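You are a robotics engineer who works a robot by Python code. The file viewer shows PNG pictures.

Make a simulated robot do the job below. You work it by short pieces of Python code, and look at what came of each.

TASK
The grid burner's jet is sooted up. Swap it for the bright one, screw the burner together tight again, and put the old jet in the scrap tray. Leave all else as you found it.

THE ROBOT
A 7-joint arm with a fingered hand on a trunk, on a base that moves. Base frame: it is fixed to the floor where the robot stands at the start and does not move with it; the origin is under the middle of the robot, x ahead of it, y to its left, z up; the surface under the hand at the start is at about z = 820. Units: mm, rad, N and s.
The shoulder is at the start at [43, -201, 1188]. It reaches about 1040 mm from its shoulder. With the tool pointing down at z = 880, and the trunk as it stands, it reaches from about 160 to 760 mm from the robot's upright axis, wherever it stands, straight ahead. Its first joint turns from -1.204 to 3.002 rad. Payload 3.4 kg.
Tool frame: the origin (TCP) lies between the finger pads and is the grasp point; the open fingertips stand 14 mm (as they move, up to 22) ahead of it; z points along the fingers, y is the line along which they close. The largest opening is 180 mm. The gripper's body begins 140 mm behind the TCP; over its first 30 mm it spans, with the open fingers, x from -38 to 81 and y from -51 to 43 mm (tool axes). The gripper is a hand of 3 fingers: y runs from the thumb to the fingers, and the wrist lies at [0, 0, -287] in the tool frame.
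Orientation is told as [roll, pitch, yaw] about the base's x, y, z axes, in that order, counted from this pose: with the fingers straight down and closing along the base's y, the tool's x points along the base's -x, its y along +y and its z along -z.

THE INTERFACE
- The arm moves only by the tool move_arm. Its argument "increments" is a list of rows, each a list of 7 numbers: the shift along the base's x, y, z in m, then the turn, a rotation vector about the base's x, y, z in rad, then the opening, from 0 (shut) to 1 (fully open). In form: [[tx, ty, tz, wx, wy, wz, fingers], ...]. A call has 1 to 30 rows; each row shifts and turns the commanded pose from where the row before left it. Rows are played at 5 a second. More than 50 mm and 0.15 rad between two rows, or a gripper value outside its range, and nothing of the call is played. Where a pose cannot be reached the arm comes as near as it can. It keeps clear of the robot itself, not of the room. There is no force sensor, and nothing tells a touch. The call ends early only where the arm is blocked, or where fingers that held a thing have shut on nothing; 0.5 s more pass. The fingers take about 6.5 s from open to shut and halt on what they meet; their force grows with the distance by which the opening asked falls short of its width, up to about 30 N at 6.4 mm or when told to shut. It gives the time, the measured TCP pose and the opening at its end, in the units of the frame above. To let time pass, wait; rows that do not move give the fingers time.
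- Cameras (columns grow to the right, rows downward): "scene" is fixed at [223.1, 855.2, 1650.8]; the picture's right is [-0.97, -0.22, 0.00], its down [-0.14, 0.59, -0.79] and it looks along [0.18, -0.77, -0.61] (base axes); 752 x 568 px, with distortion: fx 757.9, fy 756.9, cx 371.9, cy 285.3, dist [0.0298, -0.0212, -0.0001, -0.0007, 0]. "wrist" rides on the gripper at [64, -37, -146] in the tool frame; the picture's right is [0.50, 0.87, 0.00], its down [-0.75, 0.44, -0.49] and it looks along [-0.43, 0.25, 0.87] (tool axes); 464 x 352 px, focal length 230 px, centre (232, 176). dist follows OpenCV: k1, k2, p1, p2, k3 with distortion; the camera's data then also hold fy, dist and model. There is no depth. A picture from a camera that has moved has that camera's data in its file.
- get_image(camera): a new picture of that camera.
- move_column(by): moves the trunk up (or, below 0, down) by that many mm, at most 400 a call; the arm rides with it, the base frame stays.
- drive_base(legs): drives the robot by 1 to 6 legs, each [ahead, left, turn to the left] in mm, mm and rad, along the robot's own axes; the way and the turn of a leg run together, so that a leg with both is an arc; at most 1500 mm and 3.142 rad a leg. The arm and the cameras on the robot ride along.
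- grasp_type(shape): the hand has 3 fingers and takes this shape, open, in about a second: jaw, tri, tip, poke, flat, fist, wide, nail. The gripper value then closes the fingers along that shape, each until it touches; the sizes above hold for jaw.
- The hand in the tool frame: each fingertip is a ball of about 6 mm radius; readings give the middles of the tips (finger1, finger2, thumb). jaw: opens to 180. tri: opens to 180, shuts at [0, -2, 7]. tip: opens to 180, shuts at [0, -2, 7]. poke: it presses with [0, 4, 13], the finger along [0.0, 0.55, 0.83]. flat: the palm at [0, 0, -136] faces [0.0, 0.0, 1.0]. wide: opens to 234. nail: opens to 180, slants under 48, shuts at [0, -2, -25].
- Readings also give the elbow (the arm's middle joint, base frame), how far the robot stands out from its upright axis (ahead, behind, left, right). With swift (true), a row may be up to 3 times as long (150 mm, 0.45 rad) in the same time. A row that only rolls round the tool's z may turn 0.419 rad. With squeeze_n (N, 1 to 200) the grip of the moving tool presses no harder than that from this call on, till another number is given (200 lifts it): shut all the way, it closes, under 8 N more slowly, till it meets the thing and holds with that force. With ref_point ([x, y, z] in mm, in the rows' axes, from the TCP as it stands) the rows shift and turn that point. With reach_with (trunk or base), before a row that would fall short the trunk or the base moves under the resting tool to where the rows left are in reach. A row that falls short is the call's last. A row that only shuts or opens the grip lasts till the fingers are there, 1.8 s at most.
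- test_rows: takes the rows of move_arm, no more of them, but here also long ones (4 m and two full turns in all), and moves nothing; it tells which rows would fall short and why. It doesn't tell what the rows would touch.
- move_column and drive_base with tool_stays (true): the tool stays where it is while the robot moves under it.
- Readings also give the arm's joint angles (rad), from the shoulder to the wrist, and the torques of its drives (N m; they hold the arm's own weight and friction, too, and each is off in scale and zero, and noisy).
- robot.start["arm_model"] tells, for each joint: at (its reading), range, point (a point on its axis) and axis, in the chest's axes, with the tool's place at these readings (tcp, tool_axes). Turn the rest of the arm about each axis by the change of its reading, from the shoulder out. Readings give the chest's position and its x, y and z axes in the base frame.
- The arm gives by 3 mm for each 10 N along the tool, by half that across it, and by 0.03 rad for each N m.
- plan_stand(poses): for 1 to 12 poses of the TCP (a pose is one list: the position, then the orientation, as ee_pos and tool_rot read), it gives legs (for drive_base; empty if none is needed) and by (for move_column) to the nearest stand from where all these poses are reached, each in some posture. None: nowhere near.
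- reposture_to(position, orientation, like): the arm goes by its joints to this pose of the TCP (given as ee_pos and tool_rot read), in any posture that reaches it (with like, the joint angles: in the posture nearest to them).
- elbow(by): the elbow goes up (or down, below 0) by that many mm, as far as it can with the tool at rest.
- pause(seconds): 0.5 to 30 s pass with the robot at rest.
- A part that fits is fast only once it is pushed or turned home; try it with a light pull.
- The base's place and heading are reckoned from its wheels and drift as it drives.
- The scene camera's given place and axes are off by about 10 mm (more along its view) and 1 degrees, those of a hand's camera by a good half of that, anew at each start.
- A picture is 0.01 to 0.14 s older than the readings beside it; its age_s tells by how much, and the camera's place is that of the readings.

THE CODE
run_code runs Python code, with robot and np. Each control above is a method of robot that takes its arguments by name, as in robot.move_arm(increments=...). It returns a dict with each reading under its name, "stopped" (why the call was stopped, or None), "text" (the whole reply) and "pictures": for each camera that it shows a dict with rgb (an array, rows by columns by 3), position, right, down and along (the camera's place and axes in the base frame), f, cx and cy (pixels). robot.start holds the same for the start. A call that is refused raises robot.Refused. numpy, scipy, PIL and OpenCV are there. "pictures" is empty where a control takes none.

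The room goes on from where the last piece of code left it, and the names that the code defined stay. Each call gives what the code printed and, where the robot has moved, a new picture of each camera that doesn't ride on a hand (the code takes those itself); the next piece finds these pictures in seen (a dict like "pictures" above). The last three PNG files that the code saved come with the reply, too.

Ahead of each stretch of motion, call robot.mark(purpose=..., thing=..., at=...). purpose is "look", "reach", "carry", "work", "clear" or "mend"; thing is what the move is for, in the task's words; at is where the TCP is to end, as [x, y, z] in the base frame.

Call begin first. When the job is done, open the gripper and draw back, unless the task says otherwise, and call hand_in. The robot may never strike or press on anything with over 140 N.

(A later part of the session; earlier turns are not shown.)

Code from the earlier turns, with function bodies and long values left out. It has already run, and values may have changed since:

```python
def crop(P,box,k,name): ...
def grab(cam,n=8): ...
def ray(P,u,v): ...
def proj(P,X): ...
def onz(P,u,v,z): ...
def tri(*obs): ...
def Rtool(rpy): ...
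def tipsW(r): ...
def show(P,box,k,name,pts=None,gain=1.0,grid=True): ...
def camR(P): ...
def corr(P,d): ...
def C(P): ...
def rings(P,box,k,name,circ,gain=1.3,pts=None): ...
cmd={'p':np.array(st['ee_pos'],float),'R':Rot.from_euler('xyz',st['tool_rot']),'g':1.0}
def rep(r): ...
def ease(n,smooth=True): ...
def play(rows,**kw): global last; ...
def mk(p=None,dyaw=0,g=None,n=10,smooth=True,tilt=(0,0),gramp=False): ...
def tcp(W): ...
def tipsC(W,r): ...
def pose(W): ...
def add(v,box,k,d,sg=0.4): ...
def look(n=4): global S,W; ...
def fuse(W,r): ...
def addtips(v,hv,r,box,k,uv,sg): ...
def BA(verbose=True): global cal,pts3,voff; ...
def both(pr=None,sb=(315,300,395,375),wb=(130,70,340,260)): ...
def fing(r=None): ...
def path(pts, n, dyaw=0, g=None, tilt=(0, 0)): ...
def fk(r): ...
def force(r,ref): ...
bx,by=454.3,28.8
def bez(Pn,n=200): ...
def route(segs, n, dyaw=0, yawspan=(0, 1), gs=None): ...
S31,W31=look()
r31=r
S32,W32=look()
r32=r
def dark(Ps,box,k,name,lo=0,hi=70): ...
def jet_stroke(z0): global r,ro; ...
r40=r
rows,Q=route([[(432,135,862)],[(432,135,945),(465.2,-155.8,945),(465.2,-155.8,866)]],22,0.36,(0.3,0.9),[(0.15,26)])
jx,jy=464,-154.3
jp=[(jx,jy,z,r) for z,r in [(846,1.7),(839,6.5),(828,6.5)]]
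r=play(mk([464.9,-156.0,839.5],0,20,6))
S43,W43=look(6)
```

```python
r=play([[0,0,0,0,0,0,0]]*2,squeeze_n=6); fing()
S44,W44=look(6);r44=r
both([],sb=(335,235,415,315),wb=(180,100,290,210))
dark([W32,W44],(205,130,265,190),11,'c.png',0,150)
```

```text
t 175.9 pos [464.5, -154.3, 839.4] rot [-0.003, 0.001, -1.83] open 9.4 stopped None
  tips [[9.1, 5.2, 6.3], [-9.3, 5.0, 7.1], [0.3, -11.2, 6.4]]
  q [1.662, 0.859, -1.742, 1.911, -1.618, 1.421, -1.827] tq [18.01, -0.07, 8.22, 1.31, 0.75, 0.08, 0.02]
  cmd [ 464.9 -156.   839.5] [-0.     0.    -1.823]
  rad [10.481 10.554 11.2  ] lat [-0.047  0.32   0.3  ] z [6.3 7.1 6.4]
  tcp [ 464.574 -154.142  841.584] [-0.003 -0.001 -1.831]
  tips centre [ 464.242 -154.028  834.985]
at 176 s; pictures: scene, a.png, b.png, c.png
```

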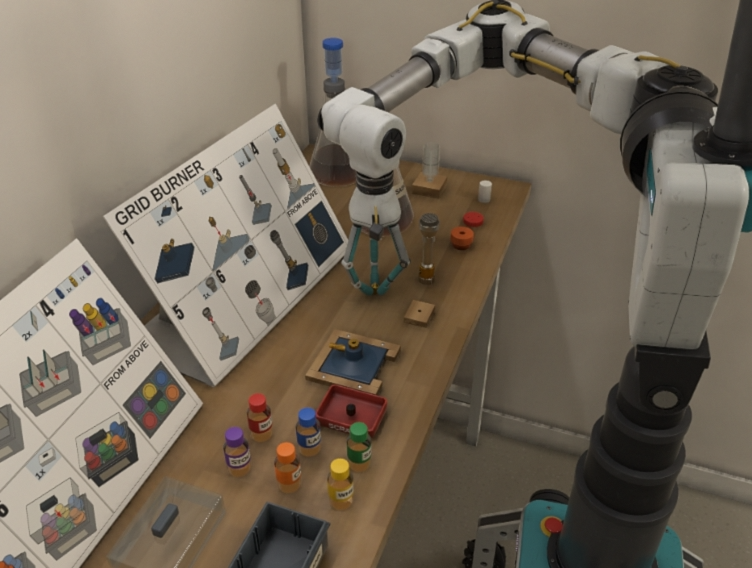

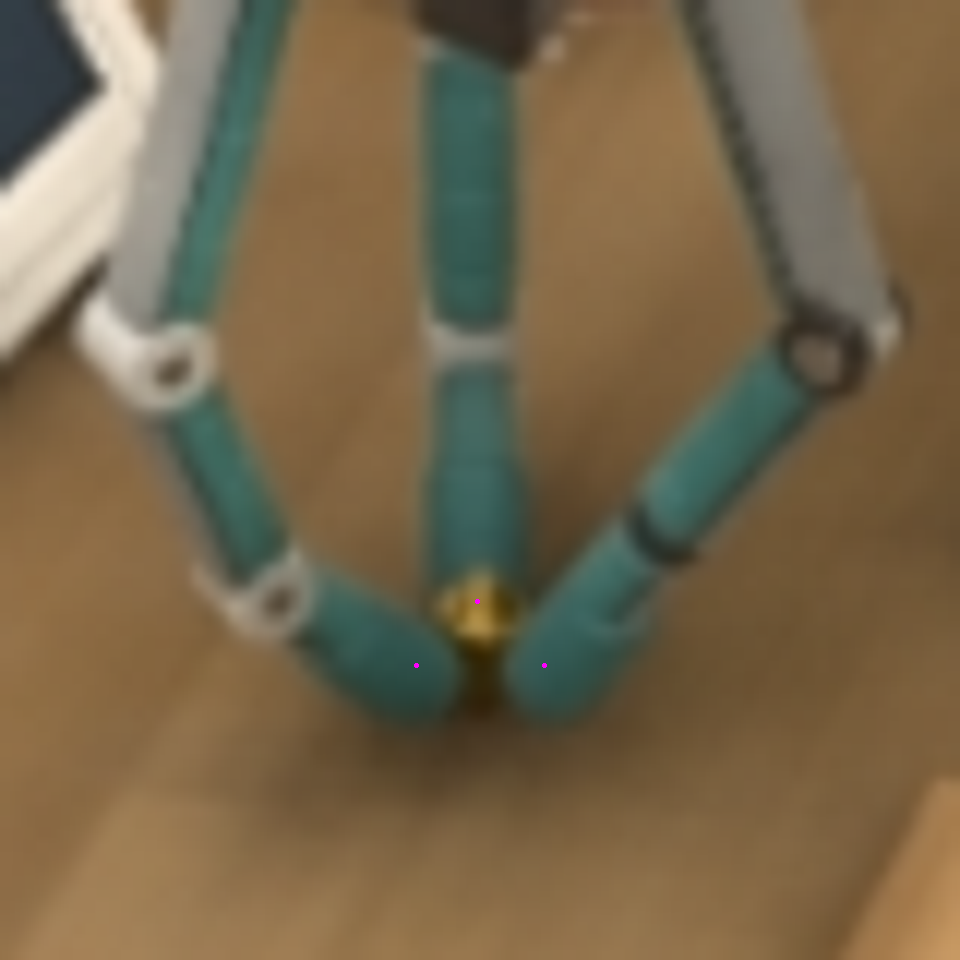

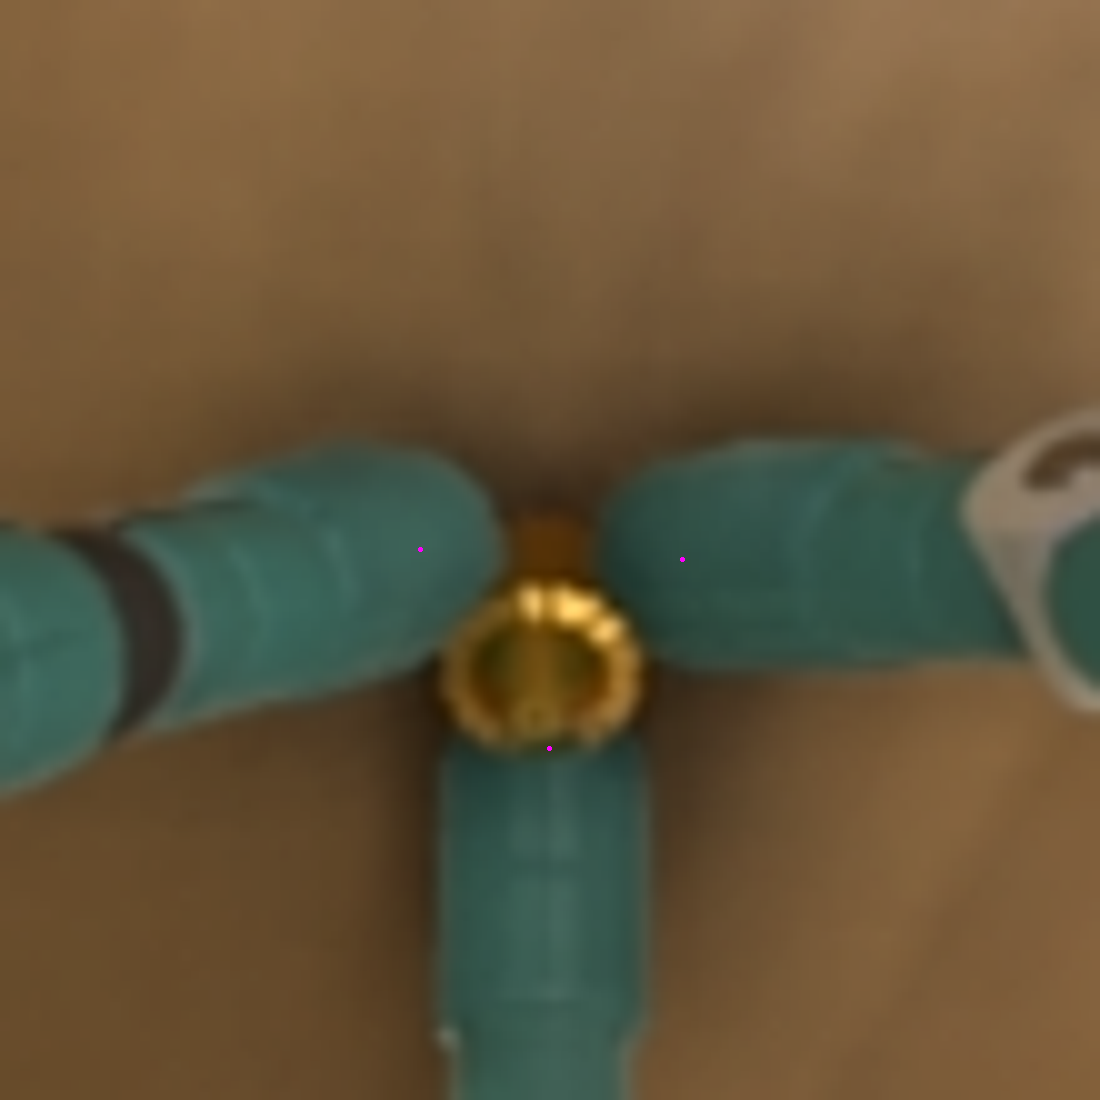

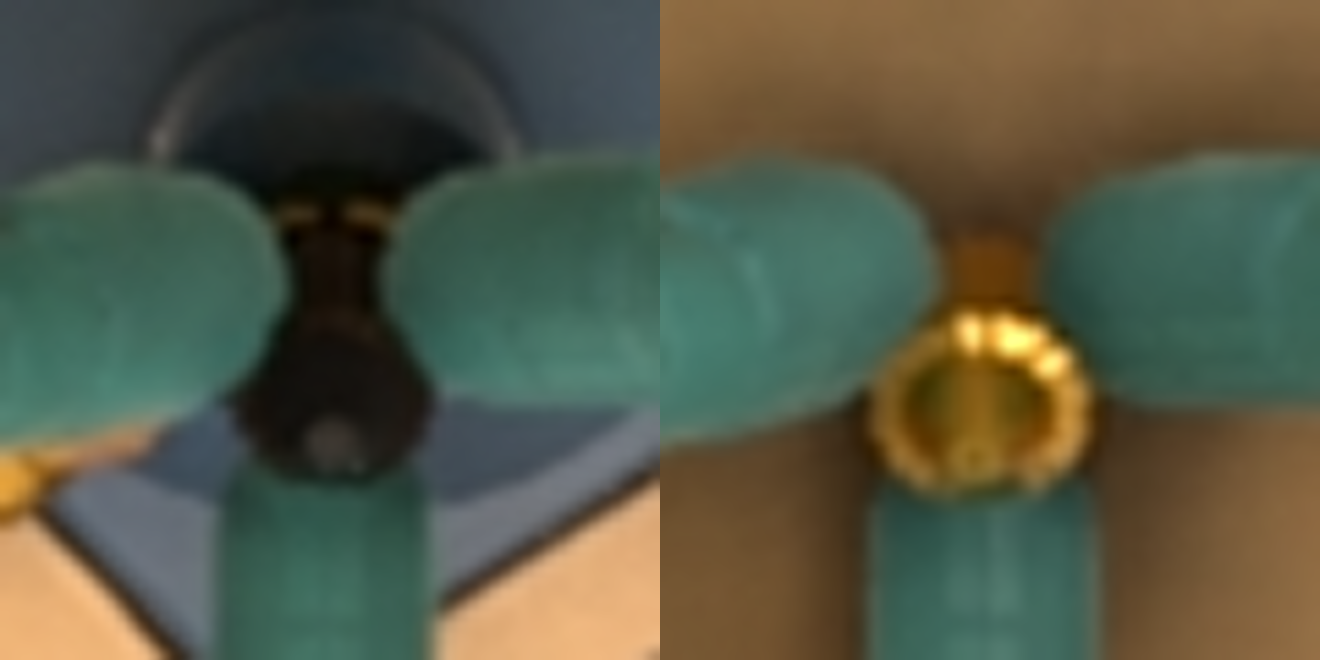

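```python
robot.mark(purpose='carry',thing='bright jet into the burner base',at=[454.3,28.6,885])
rows,Q=route([[(464.9,-156,850)],[(464.9,-156,925),(455.7,26.9,935),(455.7,26.9,891)]],22)
r=play(rows); fing()
S45,W45=look(10);r45=r
both([(bx,by,869.5,2.7),(bx,by,863,13.5)],sb=(325,315,380,370),wb=(195,115,275,195))
dark([W43,W44,W45],(215,140,255,185),12,'c.png',0,150)
```

```text
t 180.8 pos [454.3, 28.2, 891.3] rot [-0.003, 0.001, -1.83] open 10.2 stopped None
  tips [[9.1, 5.2, 6.3], [-9.3, 5.0, 7.1], [0.3, -11.2, 6.4]]
  q [1.709, 0.401, -1.667, 1.761, -1.529, 1.492, -1.525] tq [19.67, 0.73, 9.09, -0.03, 0.67, -0.12, 0.08]
  cmd [455.7  26.9 891. ] [-0.     0.    -1.823]
  rad [10.481 10.554 11.2  ] lat [-0.047  0.32   0.3  ] z [6.3 7.1 6.4]
  tcp [453.907  27.86  891.151] [-0.002 -0.    -1.831]
  tips centre [453.581  27.979 884.551]
at 181 s; pictures: scene, a.png, b.png, c.png
```

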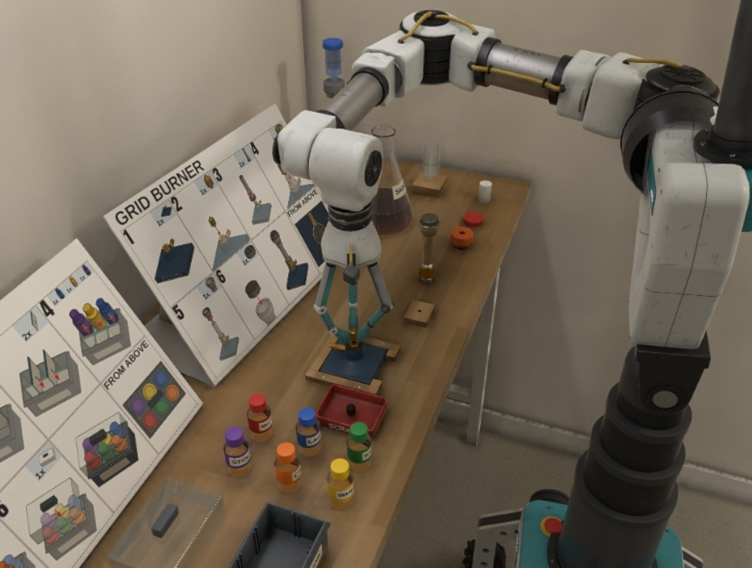

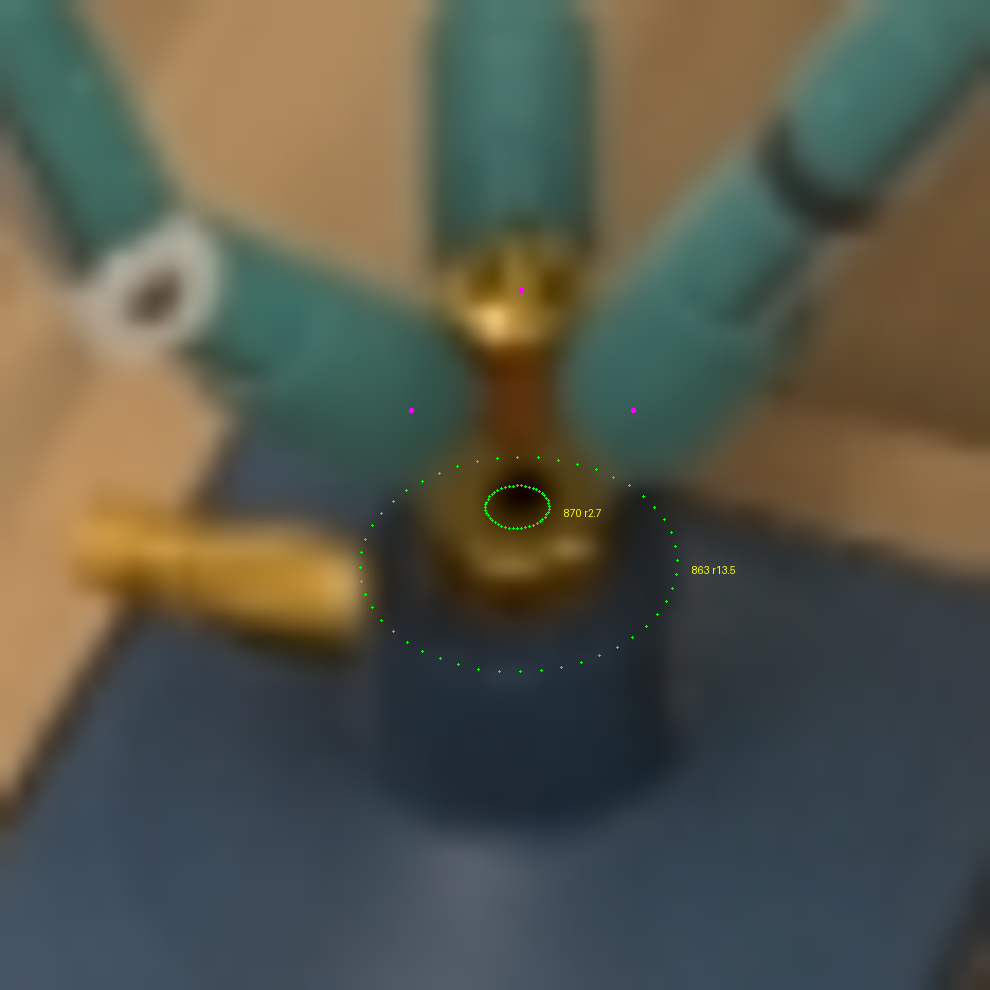

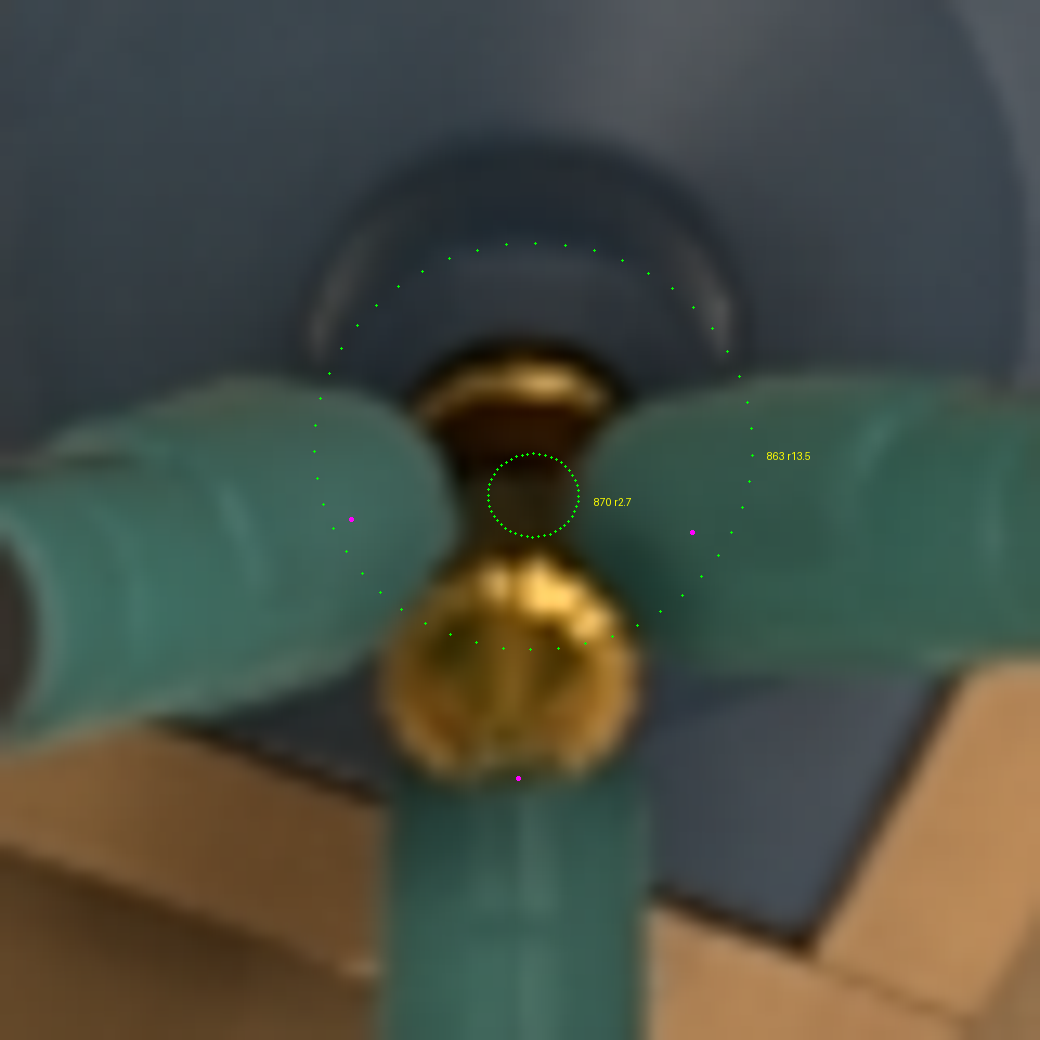

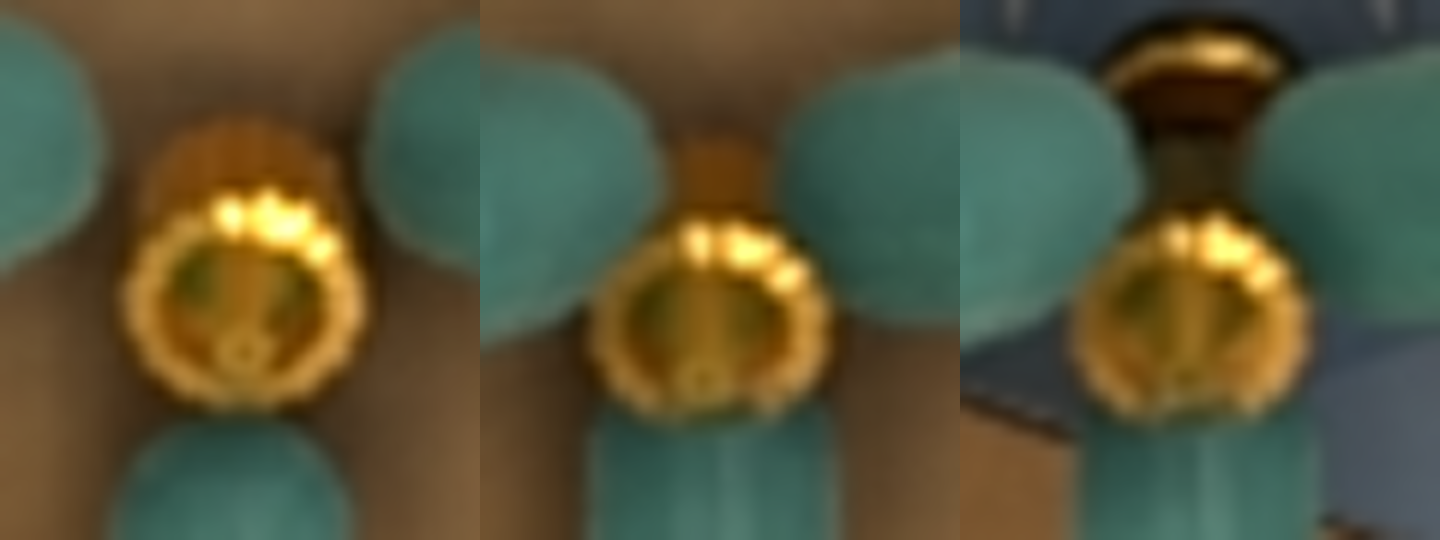

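```python
free=[r45,r40,r31,ro]
r=play(mk([455.6,26.8,886.5],0,0,4)); fing(); F=force(r,free)
S46,W46=look(6);r46=r
if F[2]>-2.5:
    r=play(mk([455.6,26.8,883.7],0,0,2)); fing(); F=force(r,free)
S47,W47=look(6);r47=r
both([(bx,by,863,13.5)],sb=(325,315,380,370),wb=(195,115,275,195))
dark([W43,W46,W47],(215,140,255,185),12,'c.png',0,150)
```

```text
t 182.0 pos [454.7, 28.5, 886.4] rot [-0.002, 0.001, -1.83] open 10.2 stopped None
  tips [[9.1, 5.2, 6.3], [-9.3, 5.0, 7.1], [0.3, -11.2, 6.4]]
  q [1.702, 0.401, -1.67, 1.761, -1.536, 1.487, -1.527] tq [19.4, 0.37, 9.41, 0.89, 0.7, -0.05, 0.09]
  cmd [455.6  26.8 886.5] [-0.     0.    -1.823]
  rad [10.481 10.554 11.2  ] lat [-0.047  0.32   0.3  ] z [6.3 7.1 6.4]
  force by hand [-0.071  0.504  0.086]
  tcp [453.712  27.691 887.772] [-0.003 -0.001 -1.83 ]
  tips centre [453.378  27.805 881.173]
t 183.4 pos [455.1, 29.4, 883.6] rot [-0.002, 0.001, -1.83] open 10.1 stopped None
  tips [[9.1, 5.2, 6.3], [-9.3, 5.0, 7.1], [0.3, -11.2, 6.4]]
  q [1.698, 0.398, -1.674, 1.759, -1.541, 1.484, -1.525] tq [19.39, -0.33, 9.35, 0.66, 0.98, -0.35, 0.07]
  cmd [455.6  26.8 883.7] [-0.     0.    -1.823]
  rad [10.481 10.554 11.2  ] lat [-0.047  0.32   0.3  ] z [6.3 7.1 6.4]
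  force by hand [-0.738  1.697 -0.143]
  tcp [454.303  28.578 884.48 ] [-0.003  0.    -1.831]
  tips centre [453.973  28.703 877.881]
at 183 s; pictures: scene, a.png, b.png, c.png
```

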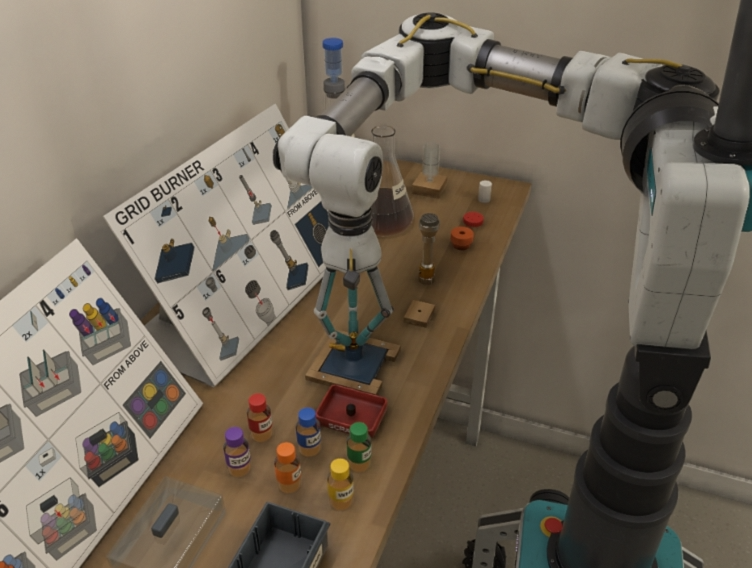

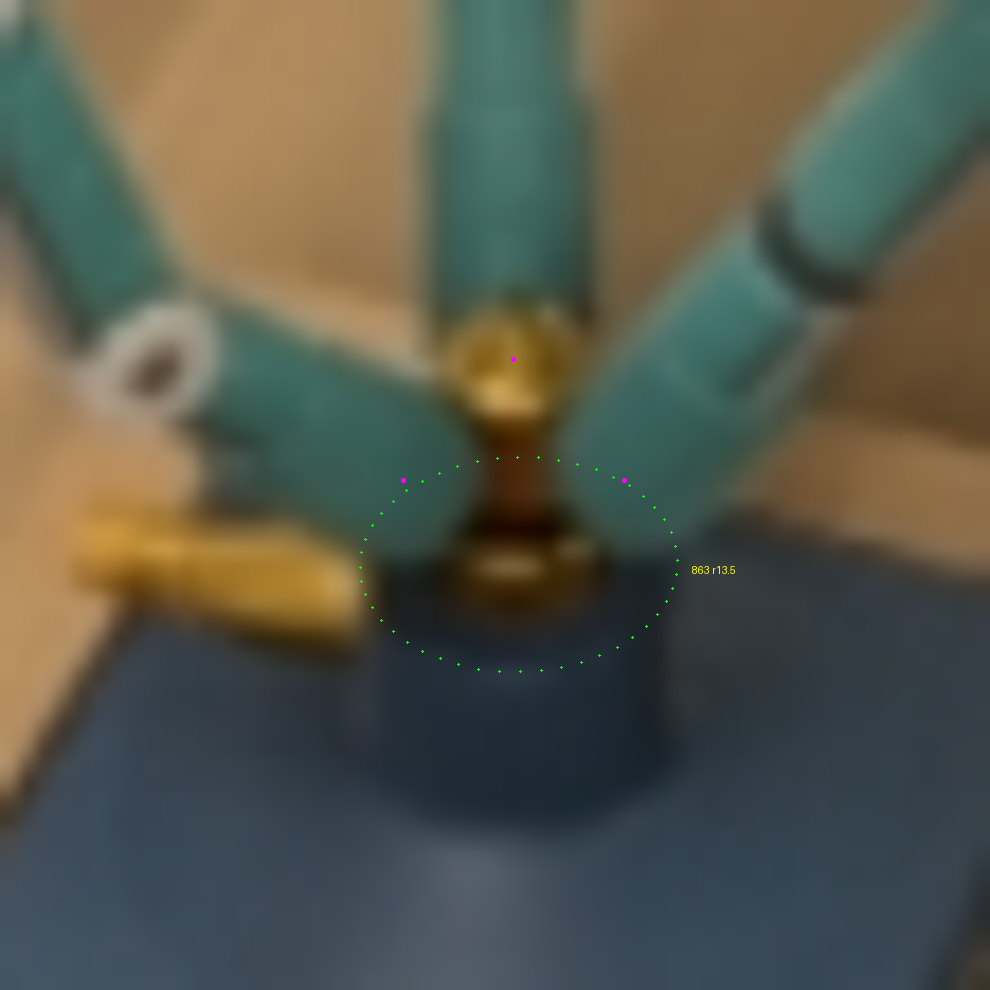

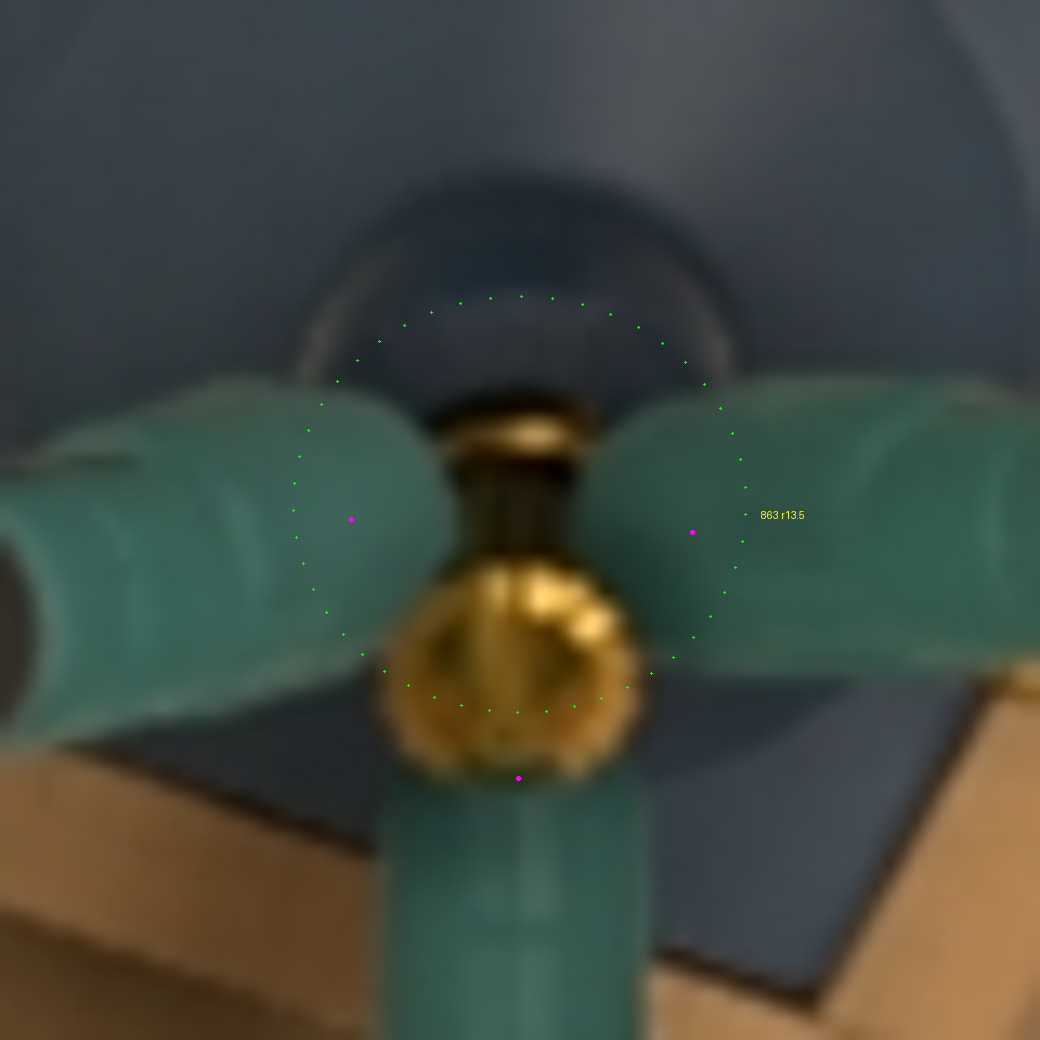

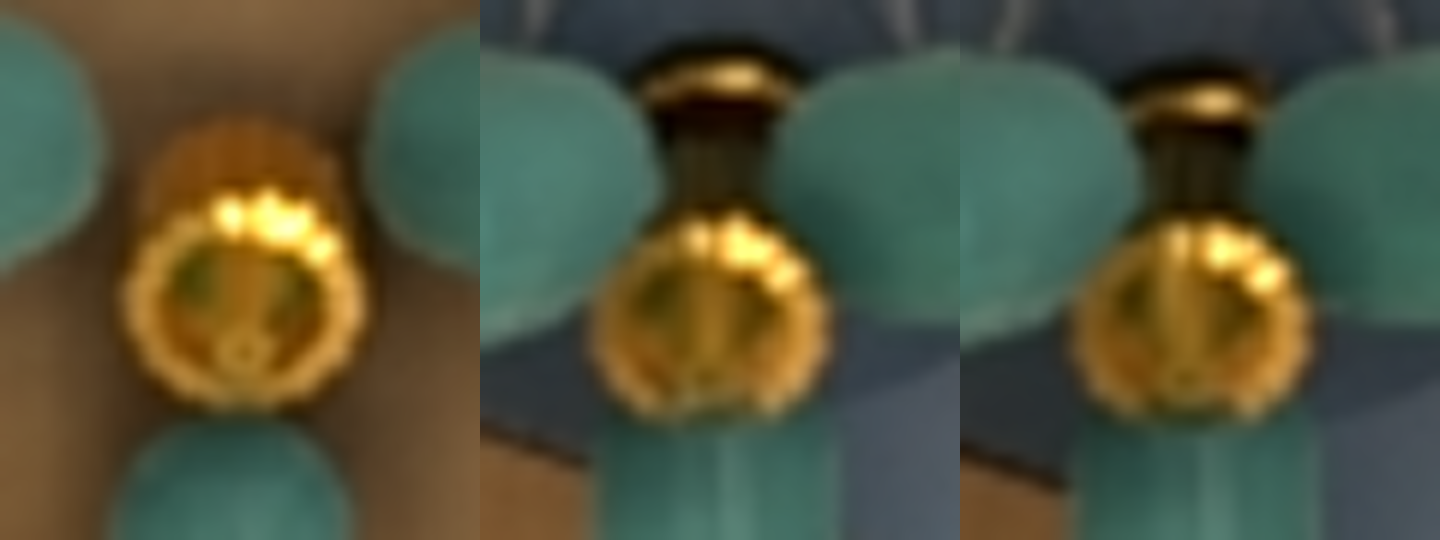

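```python
robot.mark(purpose='work',thing='bright jet (screw it in)',at=[454.3,28.6,882])
r=play(mk([455.7,26.6,882.2],0,0,1)); fing(); F=force(r,free)
S48,W48=look(6);r48=r
r=play(mk(cmd['p']+[0,0,-0.3],-1.0,0,7,smooth=False)); a,l,z=fing(); F=force(r,free)
if np.abs(l).max()<2:
    r=play(mk(cmd['p']+[0,0,-0.2],-1.1,0,8,smooth=False)); a,l,z=fing(); F=force(r,free)
S49,W49=look(6);r49=r
both([(bx,by,863,13.5)],sb=(325,315,380,370),wb=(195,115,275,195))
dark([W43,W48,W49],(215,140,255,185),12,'c.png',0,150)
```

```text
t 183.8 pos [455.0, 29.5, 883.6] rot [-0.002, 0.001, -1.83] open 10.0 stopped None
  tips [[8.4, 5.2, 7.1], [-9.3, 5.0, 7.1], [0.3, -11.2, 6.4]]
  q [1.698, 0.398, -1.674, 1.758, -1.541, 1.484, -1.525] tq [18.73, -1.41, 9.89, 0.43, 1.0, -0.55, 0.21]
  cmd [455.7  26.6 882.2] [-0.     0.    -1.823]
  rad [ 9.874 10.554 11.2  ] lat [0.303 0.32  0.3  ] z [7.1 7.1 6.4]
  force by hand [-0.802  2.667 -0.527]
  tcp [454.221  28.77  884.486] [-0.003  0.    -1.831]
  tips centre [453.831  28.669 877.62 ]
t 185.8 pos [455.2, 28.1, 883.3] rot [-0.006, -0.004, -2.836] open 9.4 stopped None
  tips [[8.4, 5.2, 7.1], [-9.0, 5.7, 6.8], [0.2, -10.7, 6.8]]
  q [1.7, 0.4, -1.682, 1.758, -1.536, 1.473, -0.522] tq [20.38, -1.5, 9.12, 0.72, 1.41, -0.54, 0.07]
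  cmd [455.7  26.6 881.9] [-0.     0.    -2.823]
  rad [ 9.874 10.644 10.7  ] lat [ 0.303 -0.436  0.2  ] z [7.1 6.8 6.8]
  force by hand [-1.847  2.647  0.482]
t 187.9 pos [454.9, 28.0, 883.1] rot [-0.006, -0.002, 2.351] open 9.5 stopped None
  tips [[9.6, 4.9, 8.1], [-8.8, 5.3, 6.7], [0.4, -11.0, 7.2]]
  q [1.728, 0.398, -1.714, 1.765, -1.522, 1.445, 0.579] tq [20.29, -0.25, 9.04, 0.24, 1.19, -0.39, 0.11]
  cmd [455.7  26.6 881.7] [-0.    0.    2.36]
  rad [10.764 10.271 11.   ] lat [-0.557 -0.19   0.4  ] z [8.1 6.7 7.2]
  force by hand [-1.095  1.774  0.584]
  tcp [452.501  29.23  883.119] [-0.003 -0.002  2.35 ]
  tips centre [452.976  29.157 875.786]
at 188 s; pictures: scene, a.png, b.png, c.png
```

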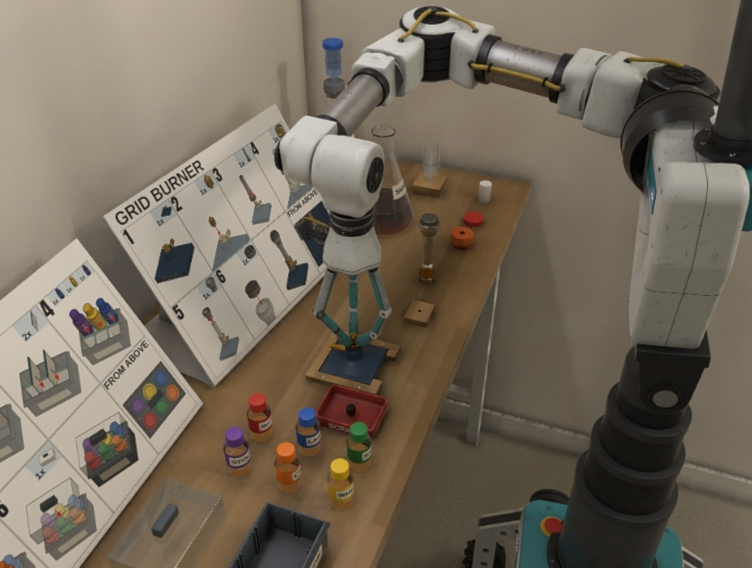

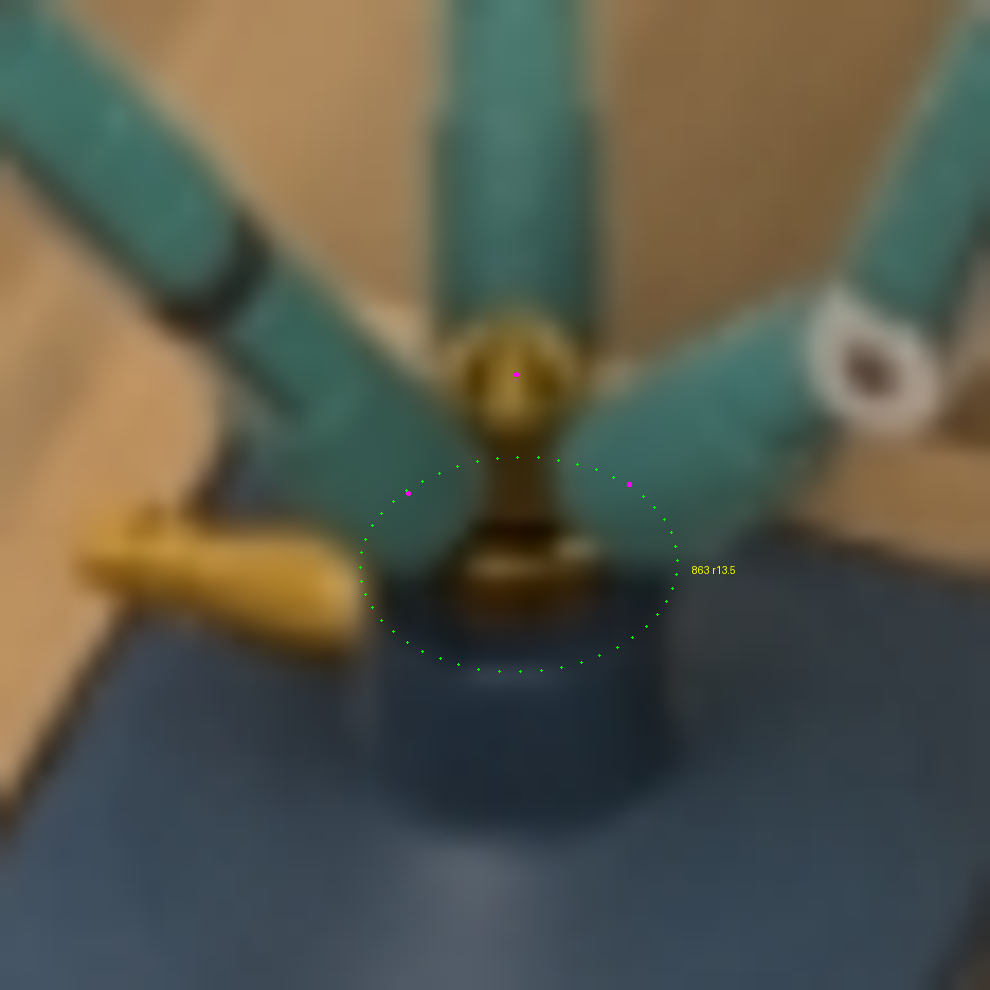

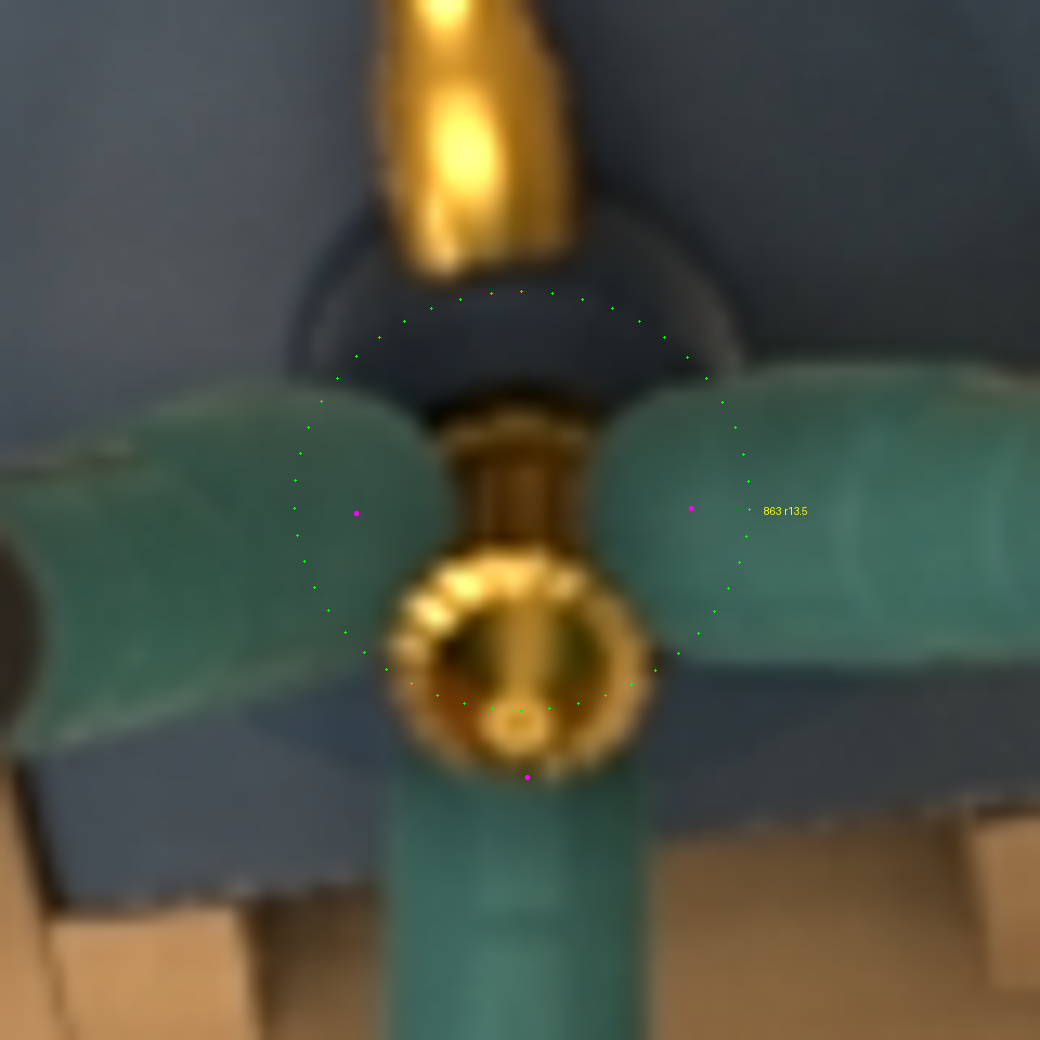

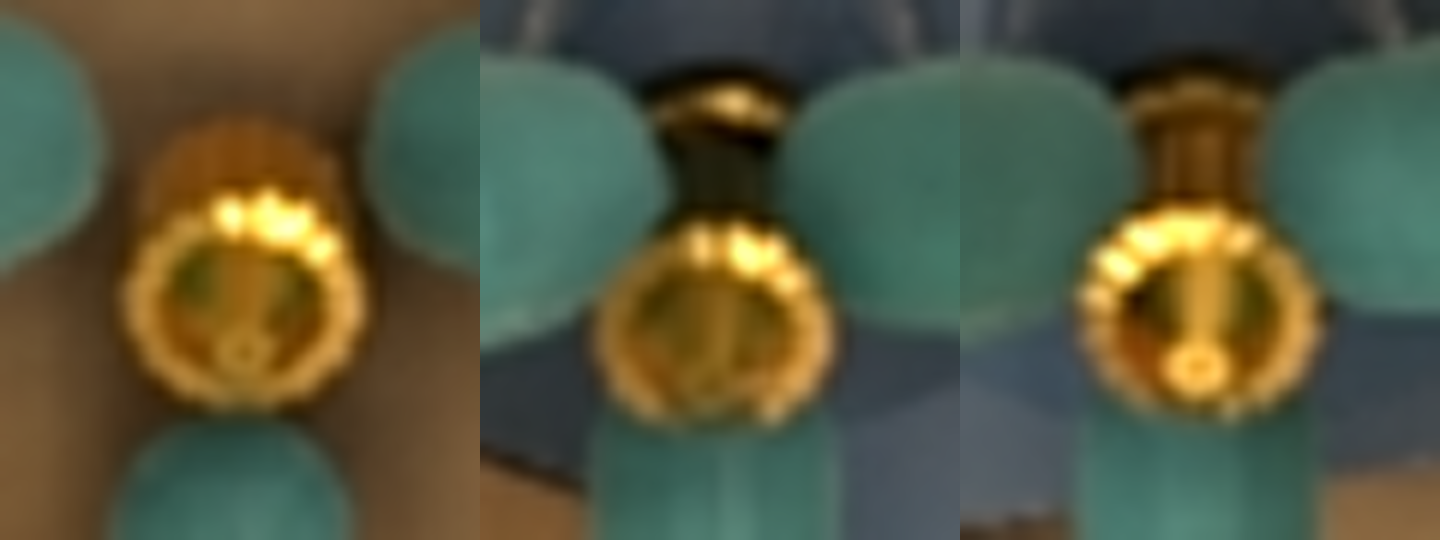

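```python
r=play(mk([455.9,26.3,881.0],-2.3,0,16,smooth=False)); a,l,z=fing(); F=force(r,free)
turned=4.4
def rewind(z0,op,sq):
    global ro,So,Wo
    play([[0,0,0,0,0,0,op/180]])
    ro=play(mk(None,5.78,op,19)+(mk([cmd['p'][0],cmd['p'][1],z0],0,op,1) if abs(z0-cmd['p'][2])>0.05 else [])); So,Wo=look(8)
    play([[0,0,0,0,0,0,0]]*2,squeeze_n=sq); fing()
if np.abs(l).max()<2:
    rewind(881.0,22,7)
    r=play(mk(cmd['p']+[0,0,-0.5],-2.89,0,20,smooth=False)); a,l,z=fing(); F=force(r,free); turned+=2.89
    if np.abs(l).max()<2:
        r=play(mk(cmd['p']+[0,0,-0.4],-2.89,0,20,smooth=False)); a,l,z=fing(); F=force(r,free); turned+=2.89
look(6); print(turned)
both([(bx,by,863,13.5)],sb=(325,315,380,370),wb=(195,115,275,195))
jprof=[(bx,by,z,r) for z,r in [(889,1.5),(882,6.5),(870,6.5),(863,13.5)]]
rings(So,(325,325,380,370),20,'c.png',jprof,1.6)
```

```text
t 191.7 pos [454.9, 28.3, 883.0] rot [0.0, -0.004, 0.05] open 8.8 stopped None
  tips [[7.6, 5.5, 7.2], [-10.0, 4.9, 7.6], [0.4, -11.0, 7.2]]
  q [1.768, 0.389, -1.759, 1.766, -1.494, 1.412, 2.882] tq [20.09, 1.78, 9.12, -0.9, 0.82, 0.16, 0.14]
  cmd [455.9  26.3 881. ] [-0.    0.    0.06]
  rad [ 9.332 11.11  11.   ] lat [0.963 0.757 0.4  ] z [7.2 7.6 7.2]
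  force by hand [ 0.106 -0.55   1.641]
t 192.8 pos [454.7, 28.2, 883.0] rot [0.0, -0.004, 0.05] open 21.0 stopped None
  tips [[15.6, 9.1, 8.3], [-14.7, 7.5, 7.7], [0.0, -16.3, 6.6]]
  q [1.768, 0.391, -1.759, 1.766, -1.494, 1.412, 2.88] tq [19.78, 0.79, 9.23, -0.03, 0.72, -0.01, 0.17]
  cmd [455.9  26.3 881. ] [-0.    0.    0.06]
t 197.2 pos [454.7, 29.3, 882.6] rot [-0.001, 0.004, -0.455] open 21.1 stopped None
  tips [[15.6, 9.1, 8.3], [-14.7, 7.5, 7.7], [0.0, -16.3, 6.6]]
  q [1.682, 0.4, -1.66, 1.759, -1.552, 1.494, -2.901] tq [19.8, 1.31, 8.93, 0.04, 0.7, 0.19, -0.05]
  cmd [455.9  26.3 881. ] [-0.     0.    -0.443]
  tcp [453.855  29.355 883.26 ] [-0.     0.003 -0.454]
  tips centre [453.604  29.585 875.728]
t 198.3 pos [454.9, 29.4, 882.3] rot [-0.001, 0.004, -0.455] open 9.6 stopped None
  tips [[8.3, 5.1, 7.3], [-10.1, 4.6, 7.1], [0.0, -11.6, 7.0]]
  q [1.682, 0.4, -1.66, 1.759, -1.553, 1.494, -2.899] tq [19.87, 0.22, 9.1, 0.49, 1.06, 0.2, -0.01]
  cmd [455.9  26.3 881. ] [-0.     0.    -0.443]
  rad [ 9.738 11.047 11.6  ] lat [0.267 1.066 0.   ] z [7.3 7.1 7. ]
t 203.3 pos [455.2, 29.1, 882.4] rot [0.001, -0.003, 2.939] open 9.6 stopped None
  tips [[9.2, 5.3, 8.3], [-9.4, 5.4, 8.7], [0.0, -11.6, 7.0]]
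  q [1.714, 0.398, -1.696, 1.759, -1.527, 1.464, -0.012] tq [20.9, -0.11, 9.66, -0.02, 1.33, 0.07, 0.06]
  cmd [455.9  26.3 880.5] [-0.    0.    2.95]
  rad [10.617 10.84  11.6  ] lat [-0.01   0.024  0.   ] z [8.3 8.7 7. ]
  force by hand [-1.415  0.352  2.99 ]
t 207.9 pos [455.4, 28.3, 882.4] rot [0.001, -0.001, 0.051] open 9.5 stopped None
  tips [[9.2, 5.3, 8.3], [-9.4, 5.4, 8.7], [0.0, -11.6, 7.0]]
  q [1.765, 0.394, -1.754, 1.766, -1.496, 1.414, 2.876] tq [21.23, 0.93, 10.95, -1.04, 1.16, 0.2, 0.11]
  cmd [455.9  26.3 880.1] [-0.    0.    0.06]
  rad [10.617 10.84  11.6  ] lat [-0.01   0.024  0.   ] z [8.3 8.7 7. ]
  force by hand [-0.333 -0.354  5.542]
  tcp [454.331  27.463 882.025] [ 0.003 -0.002  0.05 ]
  tips centre [454.427  27.189 874.024]
10.180000000000001
at 208 s; pictures: scene, a.png, b.png, c.png
```

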